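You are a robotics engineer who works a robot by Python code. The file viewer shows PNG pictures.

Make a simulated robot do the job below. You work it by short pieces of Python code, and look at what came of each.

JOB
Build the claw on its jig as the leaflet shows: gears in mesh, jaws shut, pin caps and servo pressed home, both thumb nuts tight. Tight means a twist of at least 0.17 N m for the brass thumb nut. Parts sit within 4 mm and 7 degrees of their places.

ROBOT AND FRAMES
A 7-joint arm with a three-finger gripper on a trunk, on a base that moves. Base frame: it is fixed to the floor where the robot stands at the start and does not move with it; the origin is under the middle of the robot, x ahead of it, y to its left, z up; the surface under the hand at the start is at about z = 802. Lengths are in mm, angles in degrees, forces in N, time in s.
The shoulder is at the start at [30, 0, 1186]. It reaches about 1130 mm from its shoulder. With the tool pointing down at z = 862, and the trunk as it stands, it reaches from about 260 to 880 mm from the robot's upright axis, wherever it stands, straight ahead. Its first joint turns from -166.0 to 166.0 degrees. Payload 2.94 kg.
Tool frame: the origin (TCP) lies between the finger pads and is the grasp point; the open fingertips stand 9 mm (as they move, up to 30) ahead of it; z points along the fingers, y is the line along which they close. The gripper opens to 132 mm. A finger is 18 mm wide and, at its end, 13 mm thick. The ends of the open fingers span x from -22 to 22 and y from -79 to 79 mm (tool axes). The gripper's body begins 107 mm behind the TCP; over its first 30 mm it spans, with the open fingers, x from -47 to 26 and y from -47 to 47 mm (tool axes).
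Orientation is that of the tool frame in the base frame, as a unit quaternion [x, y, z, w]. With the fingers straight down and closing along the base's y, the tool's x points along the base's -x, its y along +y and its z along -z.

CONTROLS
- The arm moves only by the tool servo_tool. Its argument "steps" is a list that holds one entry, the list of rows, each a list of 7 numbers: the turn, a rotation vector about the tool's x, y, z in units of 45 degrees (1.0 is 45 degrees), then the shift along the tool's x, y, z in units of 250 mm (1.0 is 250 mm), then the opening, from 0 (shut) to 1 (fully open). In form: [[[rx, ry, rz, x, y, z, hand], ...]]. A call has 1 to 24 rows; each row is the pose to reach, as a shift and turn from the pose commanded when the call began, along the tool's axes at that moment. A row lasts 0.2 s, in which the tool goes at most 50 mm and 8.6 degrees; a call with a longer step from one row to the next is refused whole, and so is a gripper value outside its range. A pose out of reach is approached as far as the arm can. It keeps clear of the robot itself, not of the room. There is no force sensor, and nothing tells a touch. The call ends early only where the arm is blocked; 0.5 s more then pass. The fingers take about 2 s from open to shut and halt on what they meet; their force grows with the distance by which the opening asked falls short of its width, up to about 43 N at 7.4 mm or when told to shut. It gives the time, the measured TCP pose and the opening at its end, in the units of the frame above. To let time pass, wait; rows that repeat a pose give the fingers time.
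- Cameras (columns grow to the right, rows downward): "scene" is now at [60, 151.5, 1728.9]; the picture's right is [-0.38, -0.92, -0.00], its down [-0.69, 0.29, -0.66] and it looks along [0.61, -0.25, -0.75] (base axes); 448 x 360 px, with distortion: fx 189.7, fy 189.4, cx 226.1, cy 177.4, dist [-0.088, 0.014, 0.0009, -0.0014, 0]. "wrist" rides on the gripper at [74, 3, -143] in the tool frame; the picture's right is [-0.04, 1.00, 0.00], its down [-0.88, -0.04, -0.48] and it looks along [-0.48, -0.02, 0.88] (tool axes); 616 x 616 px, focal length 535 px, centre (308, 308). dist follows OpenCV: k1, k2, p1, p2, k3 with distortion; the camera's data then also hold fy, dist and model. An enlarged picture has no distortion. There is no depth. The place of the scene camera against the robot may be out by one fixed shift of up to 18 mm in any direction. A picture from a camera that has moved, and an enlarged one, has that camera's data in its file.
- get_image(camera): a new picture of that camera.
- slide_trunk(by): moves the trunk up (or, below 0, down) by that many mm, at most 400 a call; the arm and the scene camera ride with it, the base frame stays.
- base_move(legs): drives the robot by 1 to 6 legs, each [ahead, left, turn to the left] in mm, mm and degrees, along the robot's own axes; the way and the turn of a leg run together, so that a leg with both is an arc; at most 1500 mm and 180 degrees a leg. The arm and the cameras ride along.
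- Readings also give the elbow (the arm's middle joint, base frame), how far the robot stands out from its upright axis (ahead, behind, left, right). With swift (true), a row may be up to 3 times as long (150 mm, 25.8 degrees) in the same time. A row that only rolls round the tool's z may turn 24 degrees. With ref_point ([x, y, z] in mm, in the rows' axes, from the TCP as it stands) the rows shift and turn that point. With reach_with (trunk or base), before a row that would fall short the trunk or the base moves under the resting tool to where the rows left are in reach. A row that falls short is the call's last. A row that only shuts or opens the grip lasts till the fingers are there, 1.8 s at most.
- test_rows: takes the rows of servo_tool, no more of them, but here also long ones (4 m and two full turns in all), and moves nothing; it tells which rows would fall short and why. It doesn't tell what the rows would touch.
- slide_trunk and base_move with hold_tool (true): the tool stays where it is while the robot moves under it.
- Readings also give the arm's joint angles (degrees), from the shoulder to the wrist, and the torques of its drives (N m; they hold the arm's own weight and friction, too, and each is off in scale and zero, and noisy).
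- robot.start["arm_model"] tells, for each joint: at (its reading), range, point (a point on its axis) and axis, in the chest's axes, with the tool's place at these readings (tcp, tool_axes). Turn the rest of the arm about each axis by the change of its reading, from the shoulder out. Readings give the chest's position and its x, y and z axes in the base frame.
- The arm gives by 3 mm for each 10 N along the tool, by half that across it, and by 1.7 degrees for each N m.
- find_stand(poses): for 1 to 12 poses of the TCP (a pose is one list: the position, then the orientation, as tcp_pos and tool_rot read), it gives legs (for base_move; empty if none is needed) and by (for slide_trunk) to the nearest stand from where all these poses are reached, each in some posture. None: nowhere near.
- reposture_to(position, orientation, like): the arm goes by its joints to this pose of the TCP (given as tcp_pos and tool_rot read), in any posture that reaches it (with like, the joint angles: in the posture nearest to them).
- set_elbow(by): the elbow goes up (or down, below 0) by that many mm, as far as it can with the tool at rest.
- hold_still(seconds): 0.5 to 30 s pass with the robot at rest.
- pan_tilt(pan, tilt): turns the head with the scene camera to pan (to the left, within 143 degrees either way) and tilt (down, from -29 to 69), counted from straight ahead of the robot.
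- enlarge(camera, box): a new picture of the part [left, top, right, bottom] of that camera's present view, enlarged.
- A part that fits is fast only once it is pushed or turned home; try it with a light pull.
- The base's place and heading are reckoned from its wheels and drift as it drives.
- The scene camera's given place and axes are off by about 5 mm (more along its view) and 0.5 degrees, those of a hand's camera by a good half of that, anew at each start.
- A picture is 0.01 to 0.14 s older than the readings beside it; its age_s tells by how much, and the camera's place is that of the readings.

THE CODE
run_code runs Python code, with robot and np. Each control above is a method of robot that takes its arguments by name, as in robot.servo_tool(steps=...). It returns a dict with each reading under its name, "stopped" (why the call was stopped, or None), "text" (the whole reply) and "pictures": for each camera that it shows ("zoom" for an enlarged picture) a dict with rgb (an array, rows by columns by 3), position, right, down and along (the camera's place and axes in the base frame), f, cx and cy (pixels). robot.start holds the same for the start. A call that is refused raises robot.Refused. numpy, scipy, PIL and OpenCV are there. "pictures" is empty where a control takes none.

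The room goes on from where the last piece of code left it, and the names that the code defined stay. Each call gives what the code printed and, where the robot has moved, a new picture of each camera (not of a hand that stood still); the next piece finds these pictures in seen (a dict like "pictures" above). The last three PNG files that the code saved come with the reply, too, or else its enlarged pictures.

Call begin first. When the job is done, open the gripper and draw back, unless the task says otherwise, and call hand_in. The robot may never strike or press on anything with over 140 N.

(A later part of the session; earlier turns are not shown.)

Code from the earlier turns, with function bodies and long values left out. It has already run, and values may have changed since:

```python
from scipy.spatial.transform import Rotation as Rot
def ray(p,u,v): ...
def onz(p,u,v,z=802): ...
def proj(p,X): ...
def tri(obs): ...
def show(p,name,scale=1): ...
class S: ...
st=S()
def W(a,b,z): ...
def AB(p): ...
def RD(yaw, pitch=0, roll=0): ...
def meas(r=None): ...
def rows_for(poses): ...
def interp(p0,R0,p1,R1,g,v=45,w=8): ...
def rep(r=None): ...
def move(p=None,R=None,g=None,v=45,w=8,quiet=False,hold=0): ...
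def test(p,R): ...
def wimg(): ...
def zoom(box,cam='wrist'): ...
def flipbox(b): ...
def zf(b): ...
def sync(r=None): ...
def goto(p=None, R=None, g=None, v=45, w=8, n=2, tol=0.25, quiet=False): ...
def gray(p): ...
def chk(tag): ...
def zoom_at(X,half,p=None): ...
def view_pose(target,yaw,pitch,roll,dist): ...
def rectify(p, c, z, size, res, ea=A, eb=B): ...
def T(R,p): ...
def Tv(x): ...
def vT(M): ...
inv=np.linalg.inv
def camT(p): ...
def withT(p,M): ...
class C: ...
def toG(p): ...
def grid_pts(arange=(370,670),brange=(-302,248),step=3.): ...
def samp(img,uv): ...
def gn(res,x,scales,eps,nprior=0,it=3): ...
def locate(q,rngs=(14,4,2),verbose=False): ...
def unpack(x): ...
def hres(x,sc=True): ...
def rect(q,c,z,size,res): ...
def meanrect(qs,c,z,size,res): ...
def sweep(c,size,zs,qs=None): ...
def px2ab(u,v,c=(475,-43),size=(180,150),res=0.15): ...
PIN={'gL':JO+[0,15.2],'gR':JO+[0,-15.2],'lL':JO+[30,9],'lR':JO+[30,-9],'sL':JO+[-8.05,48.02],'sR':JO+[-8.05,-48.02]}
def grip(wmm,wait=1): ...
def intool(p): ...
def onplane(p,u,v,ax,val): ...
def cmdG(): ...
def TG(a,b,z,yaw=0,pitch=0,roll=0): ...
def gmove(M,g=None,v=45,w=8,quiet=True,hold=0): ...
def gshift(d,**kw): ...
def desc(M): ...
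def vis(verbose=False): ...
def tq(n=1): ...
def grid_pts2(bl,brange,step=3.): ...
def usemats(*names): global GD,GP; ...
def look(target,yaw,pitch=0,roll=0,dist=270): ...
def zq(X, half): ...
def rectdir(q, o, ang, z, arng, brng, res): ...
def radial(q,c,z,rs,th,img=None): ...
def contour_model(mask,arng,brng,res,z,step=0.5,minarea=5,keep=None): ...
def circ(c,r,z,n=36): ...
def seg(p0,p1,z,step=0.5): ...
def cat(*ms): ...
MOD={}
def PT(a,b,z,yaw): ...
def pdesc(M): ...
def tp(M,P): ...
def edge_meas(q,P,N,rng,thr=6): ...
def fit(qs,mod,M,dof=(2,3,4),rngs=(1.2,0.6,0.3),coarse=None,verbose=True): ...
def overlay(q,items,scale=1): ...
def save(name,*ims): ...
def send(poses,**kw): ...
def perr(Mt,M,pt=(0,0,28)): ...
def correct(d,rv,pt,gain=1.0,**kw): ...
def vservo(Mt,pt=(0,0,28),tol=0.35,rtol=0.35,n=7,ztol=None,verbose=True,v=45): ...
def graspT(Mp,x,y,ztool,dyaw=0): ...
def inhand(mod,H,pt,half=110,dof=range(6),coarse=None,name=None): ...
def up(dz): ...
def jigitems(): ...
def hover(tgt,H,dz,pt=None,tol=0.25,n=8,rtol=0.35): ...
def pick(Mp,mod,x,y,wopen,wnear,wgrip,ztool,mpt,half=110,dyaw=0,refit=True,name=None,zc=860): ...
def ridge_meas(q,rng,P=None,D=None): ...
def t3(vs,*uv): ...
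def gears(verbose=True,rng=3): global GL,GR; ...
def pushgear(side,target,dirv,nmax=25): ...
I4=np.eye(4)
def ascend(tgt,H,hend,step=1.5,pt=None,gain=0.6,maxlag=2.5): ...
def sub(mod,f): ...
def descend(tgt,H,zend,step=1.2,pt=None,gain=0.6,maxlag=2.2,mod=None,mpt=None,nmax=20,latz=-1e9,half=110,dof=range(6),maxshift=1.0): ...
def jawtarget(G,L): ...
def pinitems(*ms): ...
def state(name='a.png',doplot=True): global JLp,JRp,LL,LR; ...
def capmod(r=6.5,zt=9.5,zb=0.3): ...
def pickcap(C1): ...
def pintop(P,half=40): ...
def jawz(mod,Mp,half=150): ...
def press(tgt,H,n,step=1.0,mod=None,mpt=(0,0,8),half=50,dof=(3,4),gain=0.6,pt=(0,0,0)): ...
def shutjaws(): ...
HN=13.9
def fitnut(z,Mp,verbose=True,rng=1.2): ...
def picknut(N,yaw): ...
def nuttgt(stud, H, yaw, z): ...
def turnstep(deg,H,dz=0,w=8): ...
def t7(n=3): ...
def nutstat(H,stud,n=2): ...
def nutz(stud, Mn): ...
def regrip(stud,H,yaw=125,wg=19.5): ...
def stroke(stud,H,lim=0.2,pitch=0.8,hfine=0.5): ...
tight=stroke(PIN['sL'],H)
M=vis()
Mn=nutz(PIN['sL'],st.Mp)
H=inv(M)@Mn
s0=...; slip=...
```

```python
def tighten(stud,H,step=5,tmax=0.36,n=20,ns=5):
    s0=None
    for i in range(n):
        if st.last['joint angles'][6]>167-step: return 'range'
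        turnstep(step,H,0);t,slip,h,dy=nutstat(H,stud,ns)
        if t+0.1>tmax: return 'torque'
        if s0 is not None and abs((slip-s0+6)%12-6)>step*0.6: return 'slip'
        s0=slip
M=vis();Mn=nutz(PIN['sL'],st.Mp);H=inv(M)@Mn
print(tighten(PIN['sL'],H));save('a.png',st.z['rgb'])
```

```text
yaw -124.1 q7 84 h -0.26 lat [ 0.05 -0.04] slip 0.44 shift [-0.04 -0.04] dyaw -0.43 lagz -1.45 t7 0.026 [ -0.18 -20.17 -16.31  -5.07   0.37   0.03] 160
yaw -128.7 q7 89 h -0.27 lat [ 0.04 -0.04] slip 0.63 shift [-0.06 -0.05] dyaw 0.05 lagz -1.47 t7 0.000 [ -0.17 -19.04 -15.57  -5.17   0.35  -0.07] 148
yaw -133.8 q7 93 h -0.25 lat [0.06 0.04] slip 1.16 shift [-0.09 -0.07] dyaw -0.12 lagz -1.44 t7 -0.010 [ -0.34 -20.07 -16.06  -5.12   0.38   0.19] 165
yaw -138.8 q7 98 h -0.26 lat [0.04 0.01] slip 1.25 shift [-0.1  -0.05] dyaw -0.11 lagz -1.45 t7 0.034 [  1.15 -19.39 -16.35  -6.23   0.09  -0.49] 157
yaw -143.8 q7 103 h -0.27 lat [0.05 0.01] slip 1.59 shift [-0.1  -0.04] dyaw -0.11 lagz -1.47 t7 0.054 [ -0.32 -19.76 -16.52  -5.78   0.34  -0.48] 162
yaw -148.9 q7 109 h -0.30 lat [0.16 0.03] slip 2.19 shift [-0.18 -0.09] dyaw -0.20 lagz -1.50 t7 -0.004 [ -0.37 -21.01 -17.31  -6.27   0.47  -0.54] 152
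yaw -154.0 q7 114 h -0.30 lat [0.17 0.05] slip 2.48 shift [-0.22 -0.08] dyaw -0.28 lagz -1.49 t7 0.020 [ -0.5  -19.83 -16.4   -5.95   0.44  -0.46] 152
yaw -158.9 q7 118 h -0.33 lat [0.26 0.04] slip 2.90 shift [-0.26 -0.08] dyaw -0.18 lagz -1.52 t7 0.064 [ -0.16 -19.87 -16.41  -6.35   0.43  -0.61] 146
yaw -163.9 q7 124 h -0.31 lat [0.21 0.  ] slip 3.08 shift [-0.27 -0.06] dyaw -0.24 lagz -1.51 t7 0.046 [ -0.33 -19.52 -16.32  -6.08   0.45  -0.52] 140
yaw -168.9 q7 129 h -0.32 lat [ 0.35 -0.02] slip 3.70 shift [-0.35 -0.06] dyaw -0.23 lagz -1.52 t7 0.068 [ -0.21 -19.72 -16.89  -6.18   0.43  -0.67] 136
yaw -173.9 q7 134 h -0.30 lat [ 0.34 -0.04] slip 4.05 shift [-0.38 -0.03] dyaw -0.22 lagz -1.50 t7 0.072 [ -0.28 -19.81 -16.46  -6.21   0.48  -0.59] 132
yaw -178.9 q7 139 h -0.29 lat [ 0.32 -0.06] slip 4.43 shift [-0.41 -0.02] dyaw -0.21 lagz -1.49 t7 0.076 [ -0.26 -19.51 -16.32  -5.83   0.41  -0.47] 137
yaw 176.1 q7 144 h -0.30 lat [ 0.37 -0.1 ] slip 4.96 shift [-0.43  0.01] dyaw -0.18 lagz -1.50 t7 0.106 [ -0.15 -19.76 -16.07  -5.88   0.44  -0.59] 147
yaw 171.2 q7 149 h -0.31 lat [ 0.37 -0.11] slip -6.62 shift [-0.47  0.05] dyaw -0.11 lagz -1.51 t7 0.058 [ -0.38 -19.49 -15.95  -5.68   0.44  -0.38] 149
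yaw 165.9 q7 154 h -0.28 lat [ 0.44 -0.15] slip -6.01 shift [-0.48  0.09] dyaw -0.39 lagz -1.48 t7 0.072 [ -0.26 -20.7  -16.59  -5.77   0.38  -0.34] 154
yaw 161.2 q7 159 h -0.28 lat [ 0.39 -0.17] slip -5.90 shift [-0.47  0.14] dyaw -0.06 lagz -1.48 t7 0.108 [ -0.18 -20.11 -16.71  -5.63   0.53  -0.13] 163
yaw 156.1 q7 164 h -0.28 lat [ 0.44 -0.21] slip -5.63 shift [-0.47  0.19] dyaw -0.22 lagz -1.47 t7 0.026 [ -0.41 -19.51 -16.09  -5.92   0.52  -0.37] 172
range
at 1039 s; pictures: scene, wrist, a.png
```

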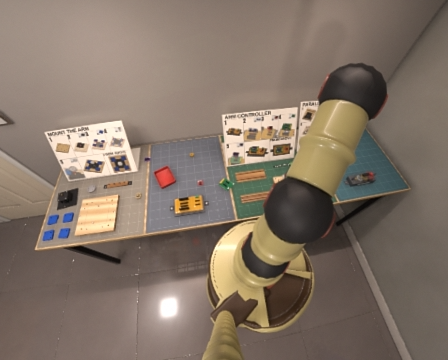

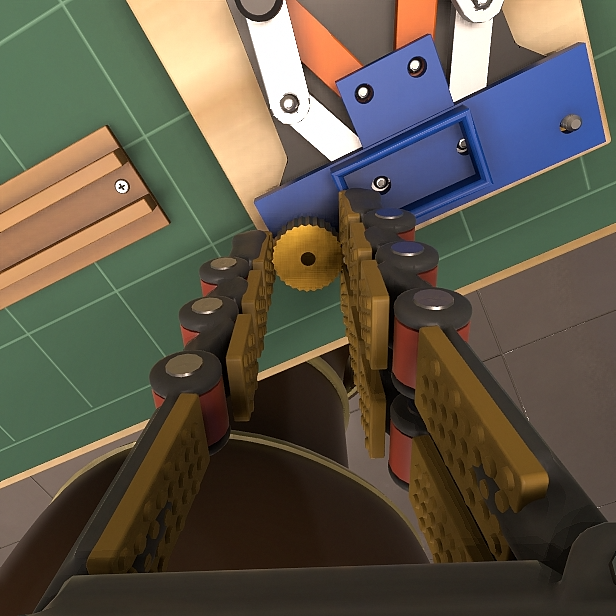

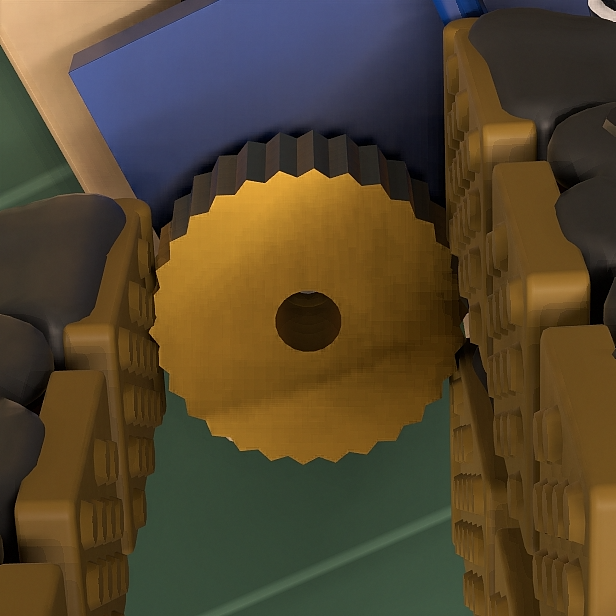

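```python
H=regrip(PIN['sL'],H,wg=0)
t0=nutstat(H,PIN['sL'],12)[0]
print(tighten(PIN['sL'],H,step=8,tmax=0.33,n=22,ns=6));save('a.png',st.z['rgb'])
```

```text
nut h -0.368742721922672 -0.42143028354166745 turned 0.0
servo it 6 err [-0.29 -0.35 -0.21] [ 0.1  -0.12  0.02] at [414.17   6.89 872.71 124.98  -0.12  -0.1 ] n 186
23.8
H [ -0.2    0.54  39.79 -14.44  -0.06   0.29]
yaw 125.1 q7 -164 h -0.39 lat [-0.04 -0.02] slip -0.29 shift [ 0.   -0.02] dyaw -0.06 lagz -0.85 t7 0.006 [ -0.15 -20.16 -17.04  -6.34   0.4   -0.49] 169
yaw 117.3 q7 -157 h -0.36 lat [ 0.06 -0.19] slip 0.58 shift [-0.1   0.14] dyaw 0.07 lagz -0.83 t7 0.065 [  0.87 -19.52 -16.63  -6.27   0.26  -0.55] 199
yaw 109.0 q7 -149 h -0.34 lat [ 0.21 -0.5 ] slip 2.56 shift [-0.18  0.41] dyaw -0.24 lagz -0.80 t7 0.070 [  1.06 -19.59 -16.86  -6.69   0.21  -0.7 ] 286
yaw 101.0 q7 -140 h -0.35 lat [ 0.17 -0.67] slip -6.18 shift [-0.18  0.55] dyaw -0.23 lagz -0.82 t7 0.005 [ -0.15 -19.57 -16.25  -5.99   0.47  -0.49] 300
yaw 93.3 q7 -133 h -0.31 lat [0.08 0.1 ] slip 0.64 shift [-0.11 -0.24] dyaw 0.08 lagz -0.78 t7 0.022 [  1.63 -21.16 -17.99  -7.17   0.14  -0.8 ] 270
slip
at 1074 s; pictures: scene, wrist, a.png
```

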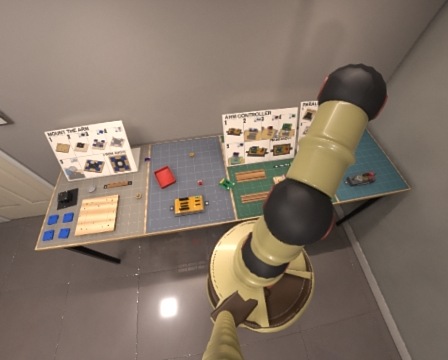

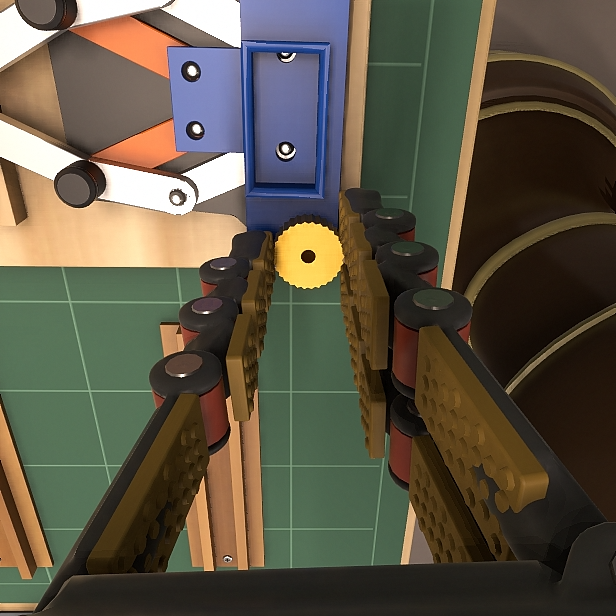

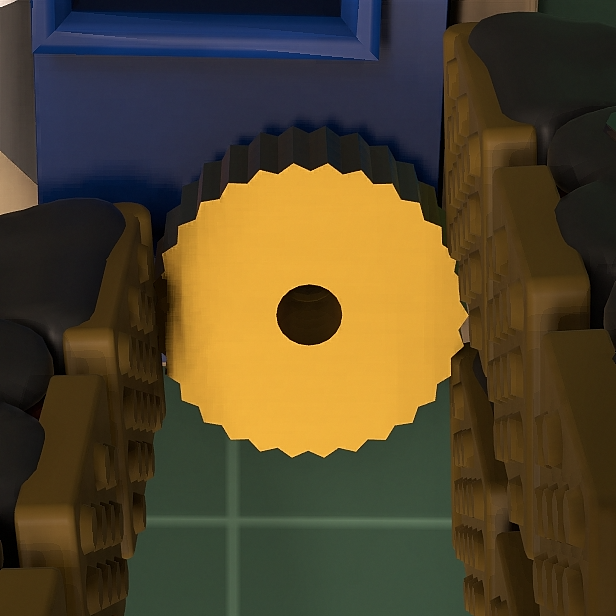

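```python
def deepgrip(stud,yaw,H):
    Mn=st.Mp.copy();grip(31,1)
    cur=desc(cmdG())[3];d=(yaw-cur+180)%360-180
    if abs(d)>0.5: turnstep(-d,H,0,w=8)
    vis();z0=t7(6)[6];Mn=nutz(stud,Mn)
    Mg=graspT(PT(*stud,0,yaw),0,-0.45,835.8+29)
    if st.M[2,3]>Mg[2,3]+1.5: descend(Mg,I4,0,step=2.5,pt=(0,0,28))
    vservo(Mg,tol=0.35,n=6,ztol=0.8,v=3)
    print('zero %.3f'%z0,'grip',grip(0,2));M=vis();Mn=nutz(stud,Mn);H=inv(M)@Mn;print('H',pdesc(H),'nut',pdesc(Mn));st.Mp=Mn
    return H
H=deepgrip(PIN['sL'],100,H)
print(tighten(PIN['sL'],H,step=4.6,tmax=0.33,n=6,ns=6));save('a.png',st.z['rgb'])
```

```text
h 5.96 lat [-0.28  0.26] lag -0.30  [-20.23 -16.84  -6.15  -0.41]
h 2.58 lat [ 0.2  -0.66] lag -1.17  [-19.8  -16.74  -6.34  -0.48]
h -0.05 lat [-0.26 -0.04] lag -1.31  [-20.77 -17.35  -5.66  -0.31]
servo it 6 err [ 0.73 -0.56  0.  ] [ 0.2  -0.14  0.39] at [413.28   6.85 864.8   99.61  -0.14  -0.2 ] n 279
zero -0.072 grip 24.2
H [ 0.48  0.75 31.08 -8.75  0.17  0.04] nut [413.17   6.06 833.23 -71.7    0.     0.  ]
yaw 95.3 q7 -136 h -0.69 lat [ 0.05 -0.34] slip 3.00 shift [-0.07  0.43] dyaw -0.03 lagz -2.15 t7 0.087 [  2.05 -20.5  -16.36  -4.83  -0.02   0.07] 262
yaw 90.9 q7 -130 h -0.93 lat [ 0.02 -0.49] slip -5.76 shift [-0.05  0.68] dyaw 0.14 lagz -2.39 t7 0.067 [  1.2  -23.5  -19.69  -7.28   0.17  -0.52] 247
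slip
at 1093 s; pictures: scene, wrist, a.png
```

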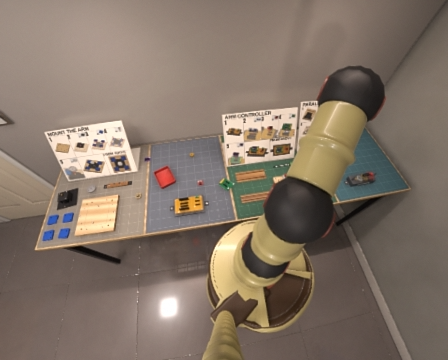

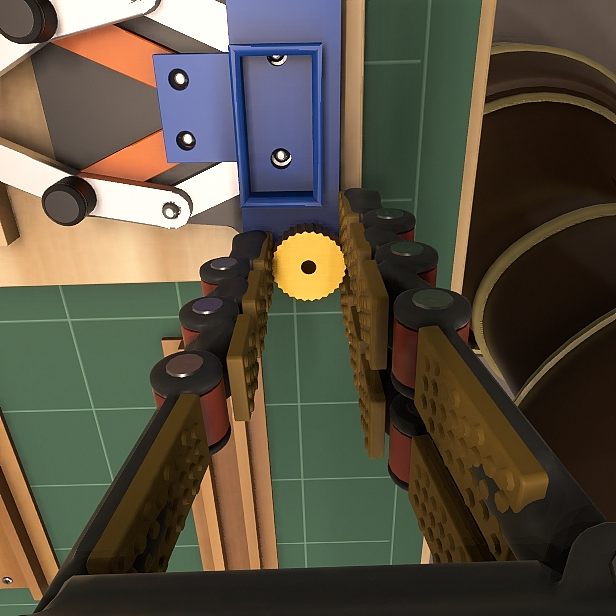

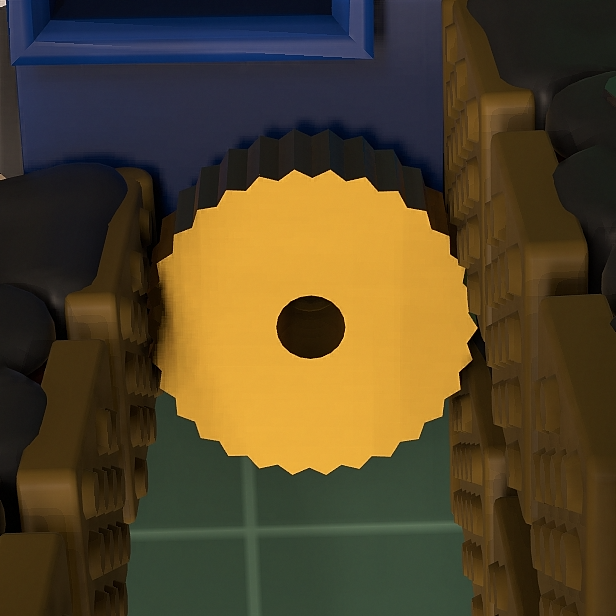

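```python
def nutang(stud):
    vis();Mn=nutz(stud,st.Mp);st.Mp=Mn;return pdesc(Mn)[3]
def turn0(deg,H,w=8):
    Mc=cmdG();c=tp(Mc,H[:3,3]);n=int(np.ceil(abs(deg)/w));ps=[];ax=Mc[:3,2]
    for k in range(1,n+1):
        Mk=inv(C.GB)@T(Rot.from_rotvec(ax*np.radians(deg*k/n)),c)@T(np.eye(3),-c)@Mc
        ps.append((Mk[:3,3],Rot.from_matrix(Mk[:3,:3]),st.g))
    return send(ps)
a0=nutang(PIN['sL']);print(a0,desc(st.M))
for i in range(3):
    r=turn0(5,H);v=[r['joint torques'][6]]+[robot.hold_still(seconds=0.5)['joint torques'][6] for _ in range(9)]
    print(v,np.mean(v),'nut',nutang(PIN['sL']),desc(st.M),r['gripper_width'],pdesc(inv(st.M)@st.Mp)[:3])
```

```text
-86.13962199663301 [414.01   6.21 863.84  90.9   -0.1   -0.26]
[0.28, 0.16, 0.07, 0.04, 0.08, 0.09, 0.07, 0.0, 0.03, 0.01] 0.083 nut -87.70694169503656 [413.86   6.12 863.6   85.75   0.04  -0.32] 23.8 [-0.06  0.7  30.34]
[0.01, 0.11, -0.02, 0.04, -0.02, 0.02, 0.02, -0.01, 0.07, -0.01] 0.020999999999999998 nut -88.85055982200939 [413.83   5.98 863.43  80.64  -0.2   -0.26] 23.8 [-0.13  0.58 30.2 ]
[0.17, 0.02, 0.06, -0.08, 0.02, -0.07, 0.02, 0.09, -0.01, 0.07] 0.028999999999999998 nut -89.8444692152301 [413.76   6.18 863.29  75.58   0.2   -0.36] 23.1 [ 0.1   0.68 30.08]
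at 1109 s; pictures: scene, wrist, 2710_zoom.png, 2722_zoom.png, 2734_zoom.png
```

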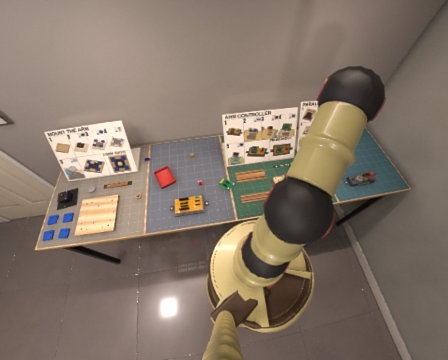

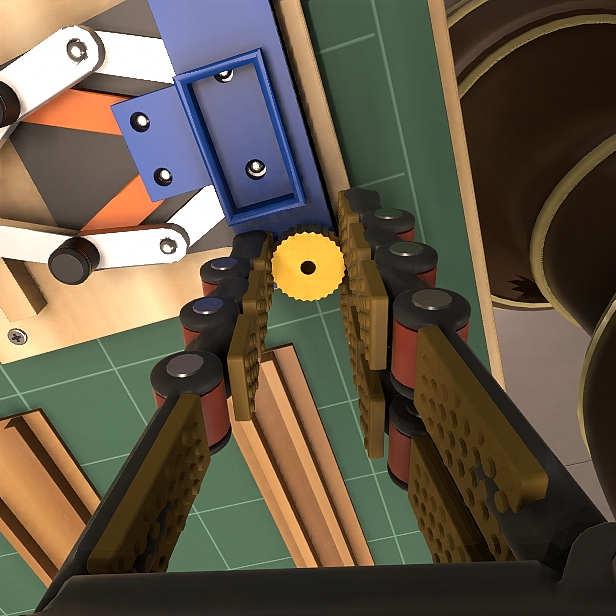

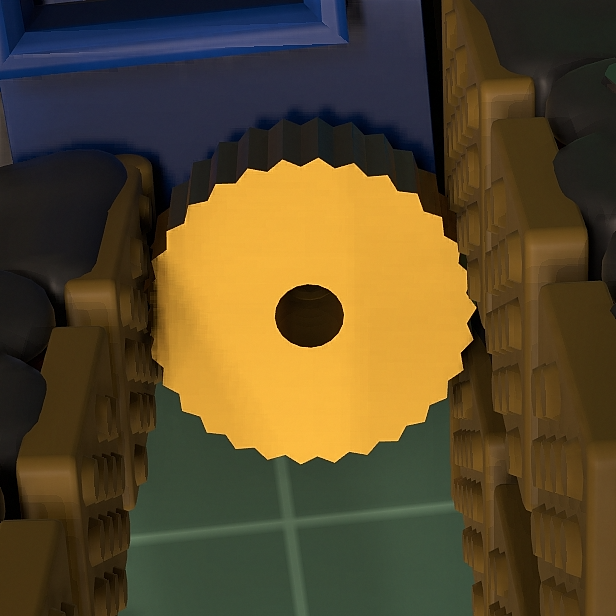

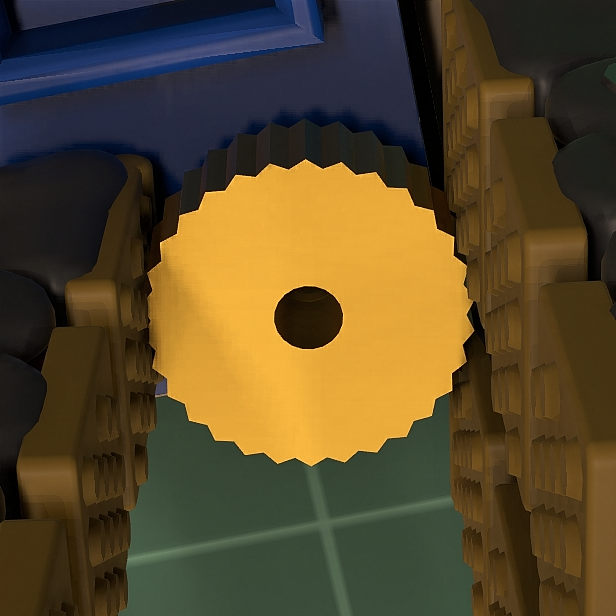

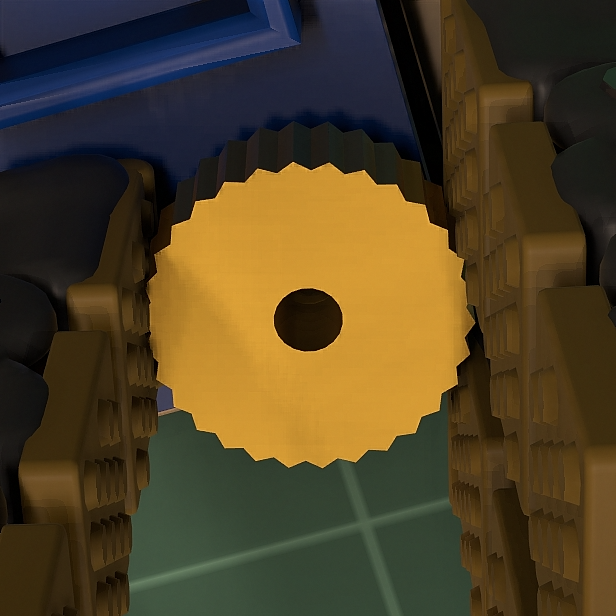

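```python
H=deepgrip(PIN['sL'],101,H)
a0=nutang(PIN['sL']);print(a0)
for j in range(4):
    v=[];t_=[]
    for i in range(6):
        r=turn0(1.1,H);v.append(r['joint torques'][6]);t_.append(r['time'])
    print(v,'mean %.3f'%np.mean(v),'dt %.2f'%np.diff(t_).mean(),'nut %.2f'%nutang(PIN['sL']),desc(st.M),r['gripper_width'],pdesc(inv(st.M)@st.Mp)[:3])
save('a.png',st.z['rgb'])
```

```text
servo it 2 err [ 0.21  0.01 -0.08] [0.01 0.17 0.06] at [413.65   6.2  864.88 100.94   0.17  -0.01] n 284
zero -0.073 grip 23.4
H [-0.36  0.66 30.71 10.96 -0.02 -0.13] nut [413.17   6.05 833.25 -89.84   0.     0.  ]
-89.83711734397124
[0.27, 0.21, 0.37, 0.34, 0.26, 0.27] mean 0.287 dt 0.48 nut -94.50 [413.87   5.76 863.86  95.45   0.05   0.04] 23.4 [-0.35  0.68 30.59]
[0.24, 0.21, 0.31, 0.15, 0.3, 0.27] mean 0.247 dt 0.44 nut -99.21 [413.94   5.5  863.65  88.91  -0.18   0.08] 23.4 [-0.5   0.68 30.39]
[0.39, 0.05, 0.3, 0.27, 0.39, 0.24] mean 0.273 dt 0.58 nut -104.76 [413.82   5.42 863.54  82.26  -0.1   -0.1 ] 23.4 [-0.61  0.69 30.29]
[0.32, 0.42, 0.32, 0.13, 0.33, 0.3] mean 0.303 dt 0.48 nut -109.62 [413.74   5.4  863.42  75.7   -0.03  -0.19] 23.9 [-0.61  0.72 30.19]
at 1129 s; pictures: scene, wrist, a.png
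```

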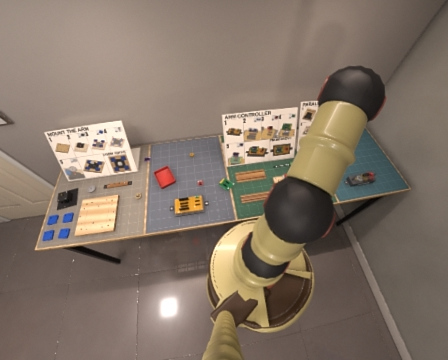

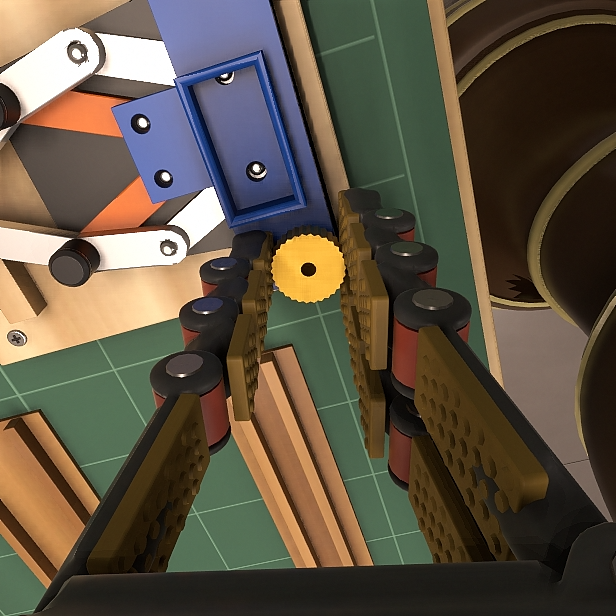

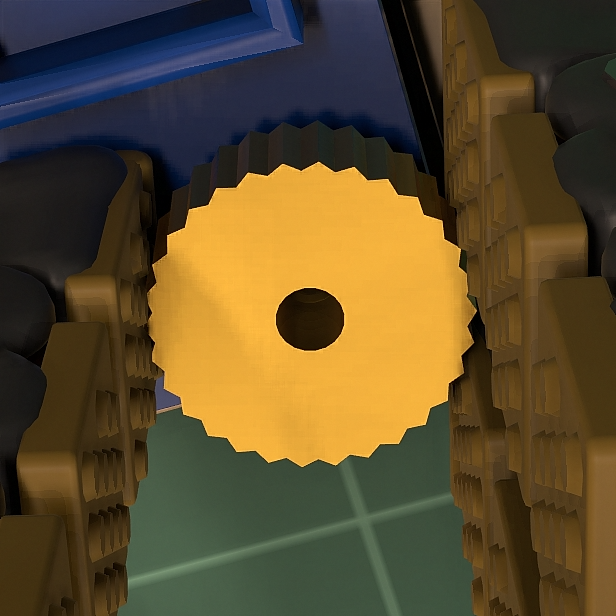

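```python
grip(31,1);turnstep(-25,H,0)
for j in range(3):
    v=[];t_=[]
    for i in range(7):
        r=turn0(1.1,H);v.append(r['joint torques'][6]);t_.append(r['time'])
    print(v,'mean %.3f'%np.mean(v),'dt %.2f'%np.diff(t_).mean())
print('nut %.2f'%nutang(PIN['sL']),pdesc(st.Mp),desc(st.M))
```

```text
[-0.1, -0.1, -0.13, -0.18, -0.12, -0.13, -0.16] mean -0.131 dt 0.60
[-0.22, -0.07, -0.17, -0.18, 0.0, -0.15, -0.14] mean -0.133 dt 0.70
[-0.11, -0.04, -0.16, -0.06, -0.08, -0.14, -0.02] mean -0.087 dt 0.68
nut -110.20 [ 413.18    6.07  833.19 -110.2     0.      0.  ] [414.9    5.32 865.04  76.57  -0.04   0.03]
at 1145 s; pictures: scene, wrist, 2812_zoom.png
```

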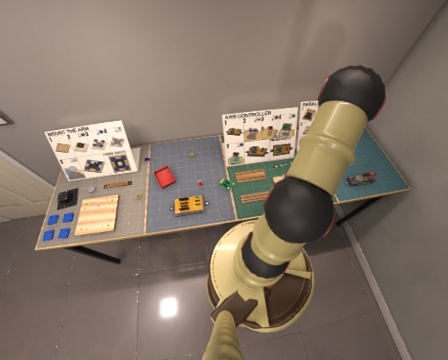

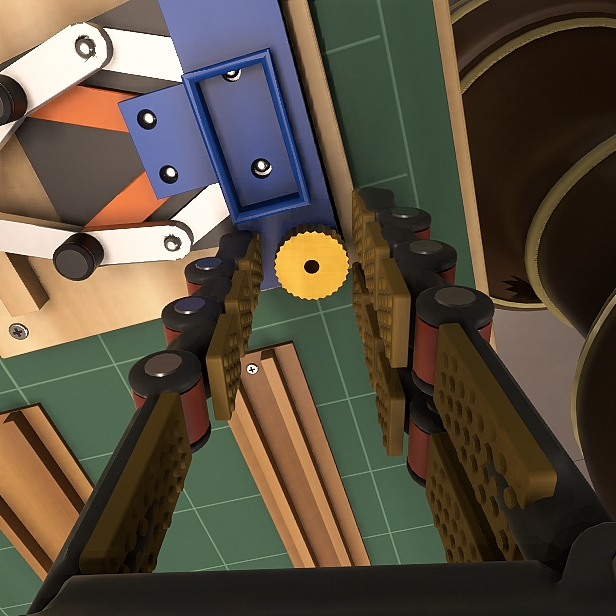

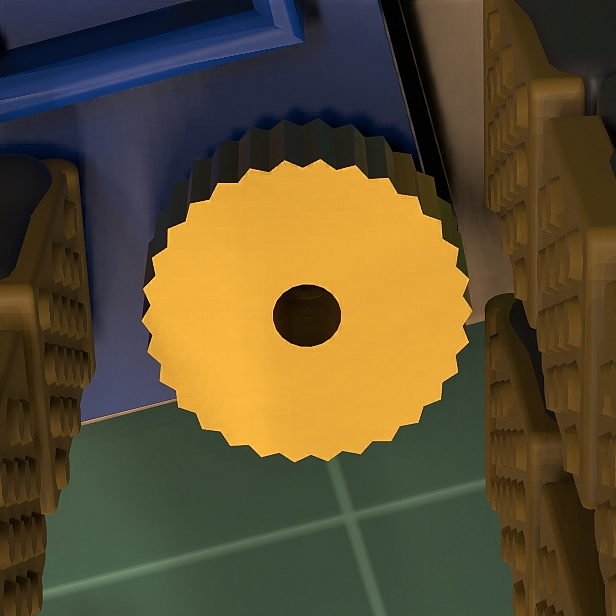

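```python
gshift([0,0,16],v=4);gshift([0,0,60],v=20);grip(38,0)
gmove(TG(520,330,940,20));usemats('blue')
gmove(TG(780,468,885,0));vis(True)
z=zq([800,468,815],70);im=z['rgb'].astype(int);m=(im[...,0]>150)&(im[...,0]-im[...,2]>80)
from scipy.ndimage import label,binary_fill_holes
lab,nl=label(m);k=np.argmax(np.bincount(lab.ravel())[1:])+1;mm=binary_fill_holes(lab==k);vv,uu=np.nonzero(mm)
c=onplane(z,uu.mean()+.5,vv.mean()+.5,2,802+HN);print(c)
N2=fitnut(z,PT(c[0],c[1],802,0))
save('a.png',overlay(z,[(tp(N2,MOD['nut'][0]),(0,0,255))]))
```

```text
loc n 508 rms 0.10 d [-0.04  0.1   0.07 -0.27 -0.48 -0.83]
[800.98 438.56 815.9 ]
fit [801.44 438.35 802.    -2.18   0.     0.  ] inl 10/192
at 1153 s; pictures: scene, wrist, a.png
```

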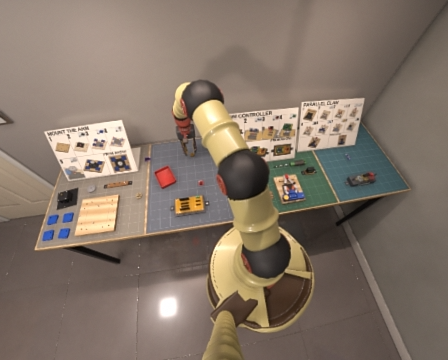

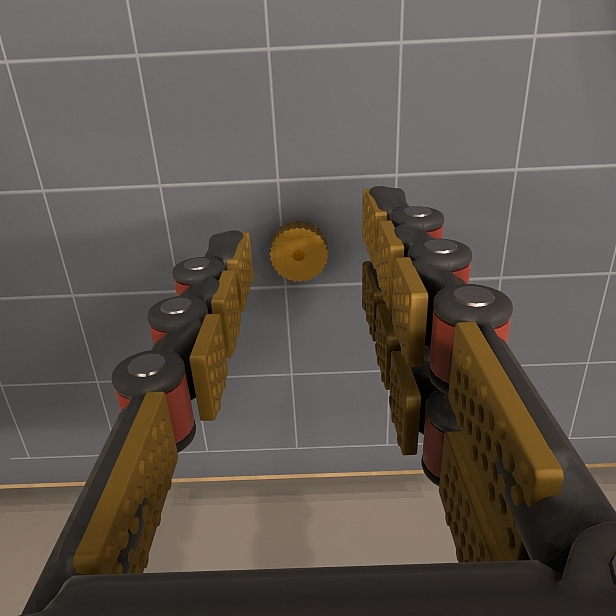

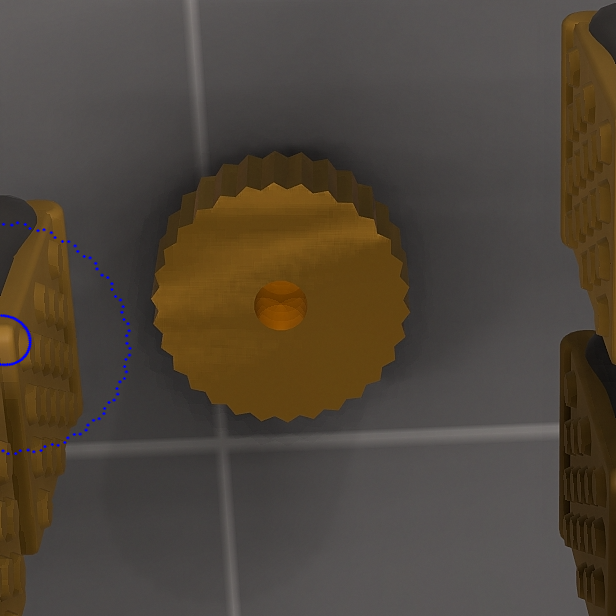

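```python
c=onplane(z,281,305.5,2,802+HN);print(c)
N2=fitnut(z,PT(c[0],c[1],802,0),rng=0.6)
H,im1=picknut(N2,0)
gshift([0,0,12],v=5);gshift([0,0,85],v=25)
H=inhand(MOD['nut'],H,[0,0,12],half=70,dof=(2,3,4))
gmove(TG(620,420,945,20),v=35);gmove(TG(480,250,945,60),v=35);usemats('green')
tgt=nuttgt(PIN['sR'],H,116,833.7)
gmove(up(60)@tgt@inv(H),v=30);rep()
hover(tgt,H,22,tol=0.8,n=3);hover(tgt,H,7,tol=0.25,n=8)
H=inhand(MOD['nut'],H,[0,0,12],half=70,dof=(2,3,4))
save('a.png',im1,overlay(st.z,[(tp(st.Mp,MOD['nut'][0]),(0,0,255))]+jigitems()))
```

```text
[799.02 465.49 815.9 ]
fit [799.03 465.47 802.     0.14   0.     0.  ] inl 173/192
servo it 3 err [ 0.06  0.19 -0.16] [0.24 0.04 0.03] at [798.95 464.75 870.16  -0.03   0.04  -0.24] n 427
fit [799.06 465.47 802.     0.14   0.     0.  ] inl 187/192
h 18.95 lat [0.35 0.08] lag 0.59  [-37.03 -23.32 -11.53  -0.27]
h 7.21 lat [ 0.31 -0.68] lag 0.84  [-37.95 -22.98 -11.32  -0.43]
h 6.22 lat [0.46 0.73] lag 1.06  [-37.46 -22.99 -11.66  -0.41]
h 3.96 lat [-0.03  0.41] lag 0.75  [-37.86 -23.04 -11.74  -0.44]
h -0.09 lat [-0.49 -0.07] lag -0.31  [-38.34 -22.82 -10.82  -0.44]
servo it 5 err [-0.51 -0.6   0.36] [-0.27 -0.1   0.02] at [799.62 465.29 839.44  -0.02  -0.1    0.27] n 356
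27.5 24.0
fit [799.11 465.48 802.     0.3    0.     0.  ] inl 169/192
[799.12 464.73 839.79  -0.03   0.18   0.17] [  0.13   0.63  37.79 179.67  -0.18   0.17]
fit [798.09 465.63 897.88   0.31  -0.02   0.03] inl 169/192
in hand [  0.13   0.64  37.79 179.65  -0.18   0.17]
t 1177.2 p [ 316.1 -283.   928.1] err [ 1.68  1.39 -4.12] rerr [-0.3   0.24 -0.61] w 24.0 q [79.4, 8.7, 38.5, 104.4, -0.6, 28.2, -163.9]
servo it 3 err [ 0.35 -0.22 -0.07] [ 0.07 -0.08  0.02] at [413.57 -89.37 893.56 115.98  -0.31   0.01] n 239
servo it 8 err [ 0.47 -0.36 -0.29] [ 0.08 -0.06  0.01] at [413.43 -89.23 878.78 115.99  -0.29   0.01] n 214
fit [412.73 -89.63 840.99 116.31   0.06   0.08] inl 182/192
in hand [  0.14   0.64  37.79 179.68  -0.18   0.17]
at 1185 s; pictures: scene, wrist, a.png
```

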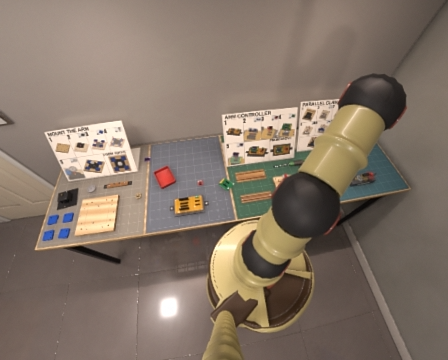

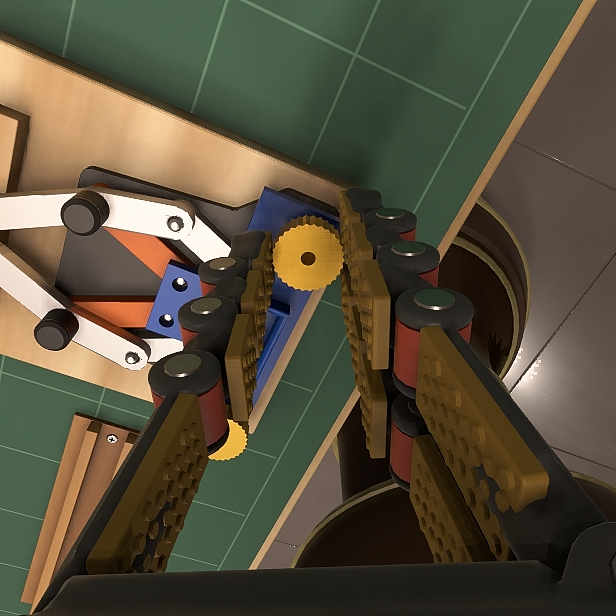

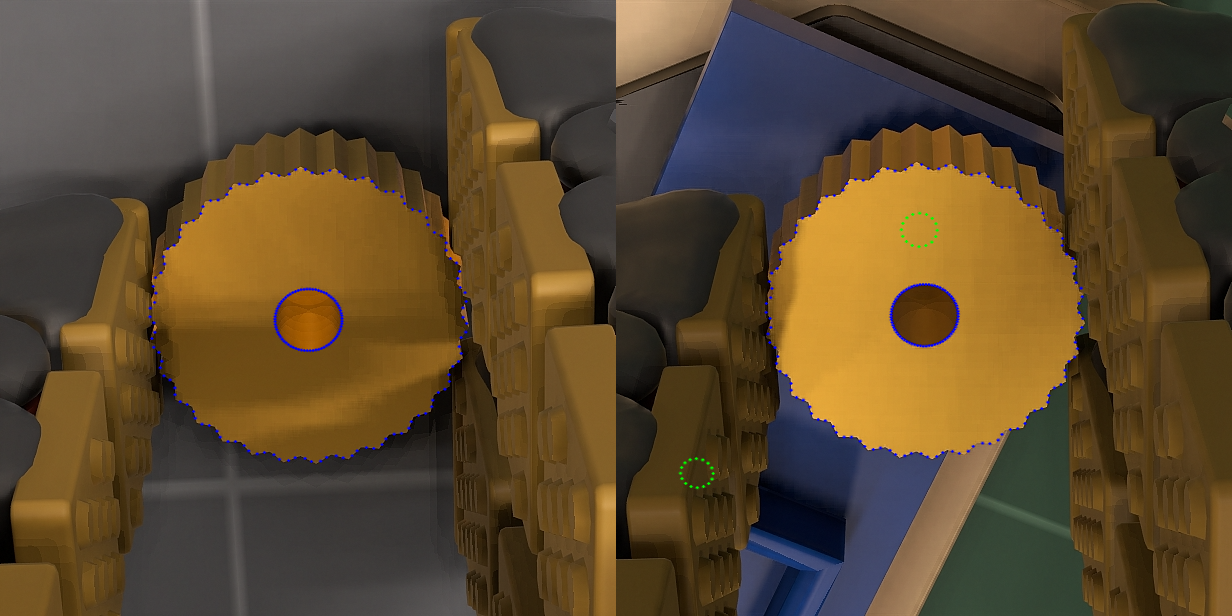

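```python
ok=descend(tgt,H,0,step=0.7,mod=MOD['nut'],mpt=[0,0,12],half=70,dof=(2,3,4),gain=0.5,maxlag=1.7)
h=(st.M@H)[2,3]-833.7;print('h',h)
if h<3.3:
    nutstat(H,PIN['sR'],2);tight=stroke(PIN['sR'],H);print(tight)
save('a.png',st.z['rgb'])
```

```text
h 6.35 lat [0.43 0.68] lag -0.24 shift [-0. -0.  0.] ang [116.32   0.1    0.03] [-24.23 -18.82  -7.48  -0.49]
h 5.80 lat [ 0.96 -0.08] lag -0.09 shift [ 0.  0. -0.] ang [116.32   0.08   0.07] [-23.81 -18.99  -7.65  -0.24]
h 5.20 lat [-0.56  0.48] lag 0.01 shift [ 0. -0. -0.] ang [116.33   0.09   0.06] [-24.4  -17.97  -7.28  -0.46]
h 4.59 lat [ 0.12 -0.42] lag 0.10 shift [-0. -0.  0.] ang [116.32   0.06   0.11] [-23.64 -18.2   -7.7   -0.16]
h 3.77 lat [-0.11 -0.34] lag -0.02 shift [ 0. -0. -0.] ang [116.32   0.1    0.05] [-24.27 -18.27  -7.41  -0.45]
h 3.19 lat [ 0.11 -0.07] lag 0.10 shift [ 0.11 -0.18  0.  ] ang [116.31   0.05   0.1 ] [-23.8  -17.52  -6.42  -0.08]
h 3.19 lat [ 0.1  -0.07] lag 0.80 shift [ 0.1  -0.18  0.  ] ang [116.3    0.08   0.08] [-22.32 -18.1   -7.42  -0.28]
h 3.19 lat [ 0.1  -0.08] lag 1.49 shift [ 0.09 -0.18  0.  ] ang [116.3    0.11   0.06] [-22.21 -18.18  -7.88  -0.51]
h 3.18 lat [ 0.09 -0.08] lag 2.19 shift [ 0.09 -0.18 -0.  ] ang [116.29   0.12   0.05] [-21.29 -17.72  -7.96  -0.76]
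resistance
h 3.181318876572277
yaw 116.0 q7 -165 h 3.18 lat [-0.09  0.08] slip -0.05 shift [ 0.09 -0.18] dyaw -0.20 lagz 0.32 t7 -0.095 [  1.07 -21.5  -17.62  -7.9    0.03  -0.81] 210
yaw 92.0 q7 -141 h 3.04 lat [0.01 0.04] slip -0.06 shift [-0.02 -0.1 ] dyaw -0.24 lagz 0.23 t7 -0.130 [  0.66 -22.3  -18.06  -8.87   0.21  -1.42] 218
yaw 67.9 q7 -118 h 2.84 lat [-0.    0.01] slip -0.07 shift [-0.01  0.03] dyaw -0.28 lagz 0.08 t7 -0.135 [  1.97 -22.69 -18.35  -8.59  -0.26  -1.39] 265
yaw 44.1 q7 -93 h 2.66 lat [-0.06 -0.06] slip -0.10 shift [0.02 0.07] dyaw -0.11 lagz -0.04 t7 -0.105 [  1.36 -22.32 -18.96  -9.7    0.03  -1.75] 383
yaw 20.1 q7 -71 h 2.53 lat [-0.03 -0.02] slip -0.18 shift [0.11 0.08] dyaw -0.10 lagz -0.12 t7 -0.080 [  1.86 -22.73 -18.49  -9.09  -0.38  -1.41] 348
yaw -3.8 q7 -46 h 2.39 lat [-0.08 -0.05] slip -0.29 shift [0.15 0.02] dyaw -0.04 lagz -0.21 t7 -0.105 [  2.1  -22.69 -18.53  -8.93  -0.33  -1.5 ] 357
yaw -27.8 q7 -22 h 2.20 lat [-0.15  0.02] slip -0.40 shift [ 0.12 -0.02] dyaw -0.05 lagz -0.35 t7 -0.075 [  2.19 -23.26 -19.49 -10.52  -0.22  -2.16] 282
yaw -51.8 q7 2 h 2.19 lat [-0.1 -0. ] slip -0.25 shift [ 0.08 -0.1 ] dyaw 0.00 lagz -0.30 t7 -0.095 [  2.13 -22.95 -18.77  -9.2   -0.23  -1.62] 245
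yaw -75.9 q7 26 h 1.95 lat [-0.03 -0.1 ] slip -0.18 shift [ 0.01 -0.14] dyaw -0.12 lagz -0.49 t7 -0.125 [  2.39 -23.12 -18.59  -9.13  -0.16  -1.67] 190
yaw -99.9 q7 50 h 1.83 lat [-0.1 -0.1] slip -0.25 shift [-0.06 -0.14] dyaw -0.10 lagz -0.55 t7 -0.160 [  2.43 -23.09 -18.73  -9.22  -0.29  -1.63] 192
yaw -123.8 q7 74 h 1.62 lat [-0.17 -0.11] slip -0.29 shift [-0.13 -0.08] dyaw -0.07 lagz -0.71 t7 -0.060 [  2.25 -24.48 -19.36  -9.19  -0.36  -1.52] 170
yaw -147.9 q7 99 h 1.47 lat [-0.27 -0.11] slip -0.09 shift [-0.18 -0.04] dyaw -0.13 lagz -0.81 t7 -0.175 [  1.46 -24.41 -18.94  -8.29   0.02  -1.25] 173
yaw -172.0 q7 122 h 1.33 lat [-0.22 -0.  ] slip -0.08 shift [-0.22  0.04] dyaw -0.22 lagz -0.90 t7 -0.065 [  1.64 -24.01 -19.41  -9.5   -0.26  -1.33] 158
yaw 163.9 q7 146 h 1.15 lat [-0.18  0.07] slip 0.01 shift [-0.24  0.15] dyaw -0.32 lagz -1.02 t7 -0.105 [  2.47 -22.91 -18.71  -8.97  -0.28  -1.54] 158
False
at 1210 s; pictures: scene, wrist, a.png
```

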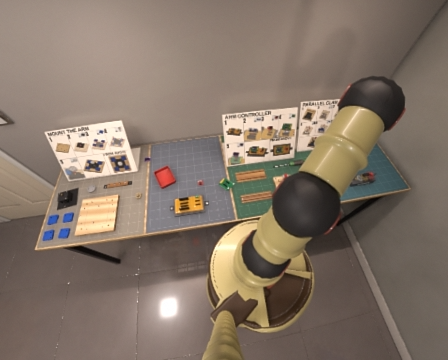

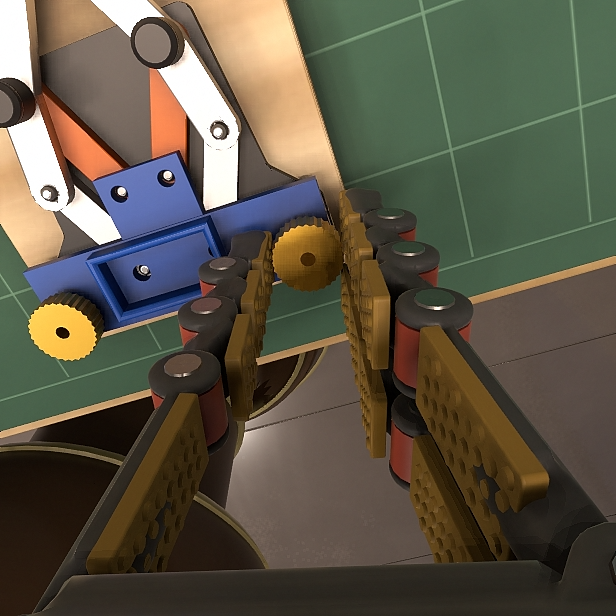

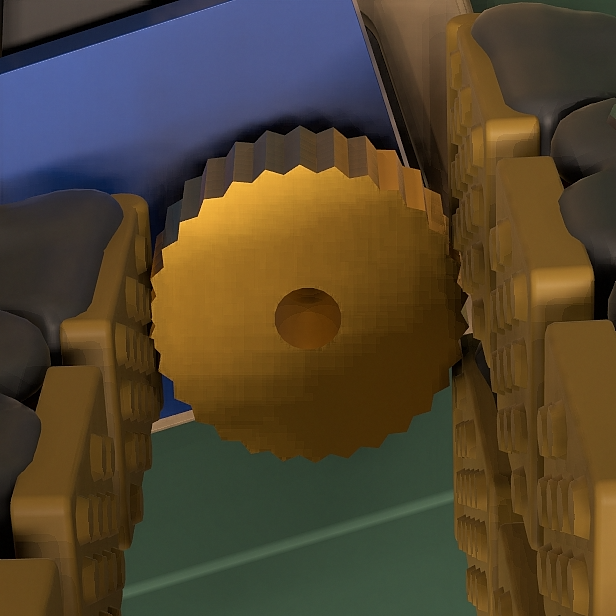

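```python
import io,contextlib
def quiet(f,*a,last=3,**k):
    b=io.StringIO()
    try:
        with contextlib.redirect_stdout(b): out=f(*a,**k)
    finally:
        print('\n'.join(b.getvalue().splitlines()[-last:]))
    return out
for k in range(3):
    H=regrip(PIN['sR'],H,yaw=116)
    tight=quiet(stroke,PIN['sR'],H,hfine=0.1);print(tight)
    if tight: break
save('a.png',st.z['rgb'])
```

```text
nut h 2.2562498781779823 2.298732236587057 turned 0.3
servo it 1 err [0.06 0.12 0.32] [-0.28  0.08 -0.05] at [413.77 -89.91 873.86 116.05   0.08   0.28] n 217
24.3
H [ -0.55   0.74  38.19 131.53  -0.08  -0.38]
yaw -148.4 q7 97 h 1.65 lat [-0.05 -0.14] slip 1.03 shift [0.18 0.05] dyaw -0.35 lagz -2.16 t7 -0.040 [  2.57 -22.77 -17.64  -7.18  -0.29  -0.33] 175
yaw -172.4 q7 122 h 1.57 lat [-0.2  -0.08] slip 1.23 shift [ 0.21 -0.01] dyaw -0.32 lagz -2.19 t7 -0.090 [  2.53 -23.18 -17.16  -6.43  -0.3   -0.3 ] 161
yaw 163.8 q7 146 h 1.47 lat [-0.19  0.  ] slip 1.27 shift [ 0.2 -0.1] dyaw -0.21 lagz -2.23 t7 -0.060 [  2.37 -23.12 -17.38  -6.49  -0.29  -0.32] 158
False
nut h 1.5486001554482982 1.6133848173213892 turned -0.0
servo it 3 err [-0.11  0.07  0.  ] [ 0.05 -0.09 -0.14] at [414.03 -89.69 873.48 116.14  -0.09  -0.05] n 212
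23.8
H [ 0.39  0.63 37.55 82.6   0.14 -0.2 ]
yaw -148.0 q7 98 h 1.66 lat [ 0.03 -0.06] slip 1.15 shift [0.21 0.1 ] dyaw -0.14 lagz -2.92 t7 -0.135 [  1.39 -25.61 -20.91  -9.18  -0.07  -0.61] 172
yaw -172.1 q7 122 h 1.61 lat [ 0.   -0.05] slip 0.96 shift [0.19 0.01] dyaw -0.23 lagz -2.91 t7 -0.100 [  1.34 -25.73 -21.06  -9.23  -0.14  -0.66] 161
yaw 163.9 q7 146 h 1.57 lat [ 0.01 -0.05] slip 1.07 shift [ 0.17 -0.09] dyaw -0.25 lagz -2.90 t7 -0.130 [  1.1  -25.98 -21.31  -9.45  -0.03  -0.69] 159
False
nut h 0.8788478016641648 0.9054941614144809 turned -0.2
servo it 6 err [-0.29  0.44 -0.26] [-0.04 -0.07 -0.16] at [414.2  -90.11 873.05 116.16  -0.07   0.04] n 213
24.0
H [-0.58  0.81 37.77 34.9   0.1  -0.26]
yaw -147.9 q7 97 h 0.34 lat [-0.08 -0.21] slip 0.68 shift [0.21 0.11] dyaw -0.27 lagz -3.42 t7 -0.120 [  2.94 -22.99 -18.04  -7.19  -0.24  -0.48] 171
yaw -172.1 q7 122 h 0.26 lat [-0.24 -0.13] slip 0.95 shift [0.28 0.04] dyaw -0.43 lagz -3.45 t7 -0.115 [  2.47 -23.17 -18.05  -7.32  -0.23  -0.35] 162
yaw 164.2 q7 146 h 0.16 lat [-0.28  0.  ] slip 0.94 shift [ 0.27 -0.09] dyaw -0.15 lagz -3.49 t7 -0.115 [  1.06 -22.57 -18.42  -8.    -0.05  -0.64] 155
False
at 1312 s; pictures: scene, wrist, a.png
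```

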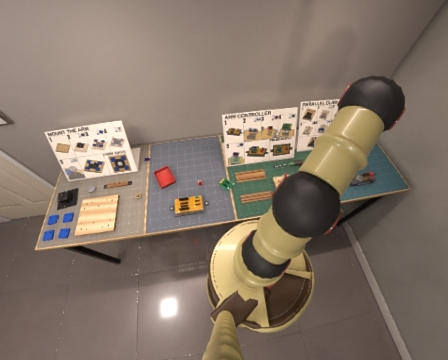

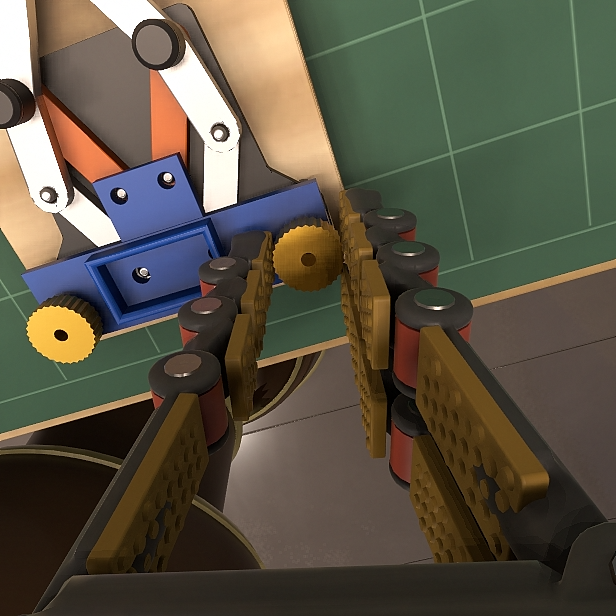

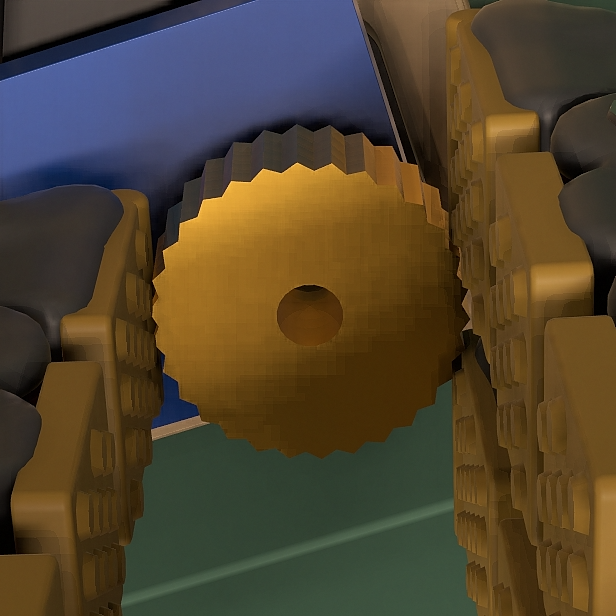

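```python
def probe(H,n=5):
    v=[turn0(1.1,H)['joint torques'][6] for i in range(n)];return np.mean(v[1:])+0.117
def stroke2(stud,H,tstop=0.33,step=14,yawmin=None):
    for i in range(40):
        if st.last['joint angles'][6]>166-step-5.5: return 'range'
        turnstep(step,H,0);tw=probe(H)
        M=vis();Mp=M@H;z=zq(tp(Mp,[0,0,12]),70);Mn=fitnut(z,Mp,False,0.8);st.z=z;st.Mp=Mn
        slip=pdesc(inv(Mp)@Mn)[3];H=inv(M)@Mn
        print('yaw %.0f twist %.2f slip %.1f tipz %.1f'%(desc(M)[3],tw,slip,M[2,3]-28.9),Mp[:2,3]-stud)
        if tw>tstop or abs(slip)>4: return 'tight'
H=regrip(PIN['sR'],H,yaw=116,wg=0)
print(stroke2(PIN['sR'],H));save('a.png',st.z['rgb'])
```

```text
nut h 0.18110045832736432 0.21696339316520152 turned -0.0
servo it 6 err [0.16 0.29 0.32] [ 0.02 -0.34 -0.13] at [413.88 -89.94 872.18 116.13  -0.34  -0.02] n 211
23.7
H [ -0.51   0.6   38.55 -12.94   0.14  -0.01]
yaw 96 twist -0.04 slip 0.1 tipz 843.5 [-0.03  0.01]
yaw 77 twist 0.03 slip -0.1 tipz 843.5 [-0.03  0.03]
yaw 58 twist 0.03 slip -0.0 tipz 843.5 [-0.03  0.04]
yaw 38 twist -0.06 slip -0.1 tipz 843.4 [-0.02  0.05]
yaw 19 twist -0.01 slip 0.1 tipz 843.3 [0.03 0.07]
yaw -1 twist 0.02 slip -0.1 tipz 843.4 [0.08 0.01]
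yaw -20 twist -0.01 slip -0.0 tipz 843.3 [ 0.02 -0.04]
yaw -40 twist 0.01 slip 0.0 tipz 843.3 [ 0.04 -0.02]
yaw -59 twist 0.04 slip -0.1 tipz 843.3 [ 0.02 -0.04]
yaw -79 twist 0.08 slip 0.0 tipz 843.3 [-0.   -0.08]
yaw -98 twist 0.13 slip 0.1 tipz 843.3 [ 0.04 -0.04]
yaw -118 twist 0.14 slip 0.1 tipz 843.2 [ 0.04 -0.1 ]
yaw -137 twist 0.23 slip 0.2 tipz 843.2 [-0.   -0.13]
yaw -156 twist 0.25 slip 0.3 tipz 843.1 [-0.04 -0.09]
yaw -176 twist 0.29 slip 0.3 tipz 843.2 [-0.05 -0.07]
yaw 165 twist 0.26 slip 0.1 tipz 843.1 [-0.   -0.06]
yaw 146 twist 0.27 slip 0.2 tipz 843.1 [ 0.02 -0.05]
range
at 1377 s; pictures: scene, wrist, a.png
```

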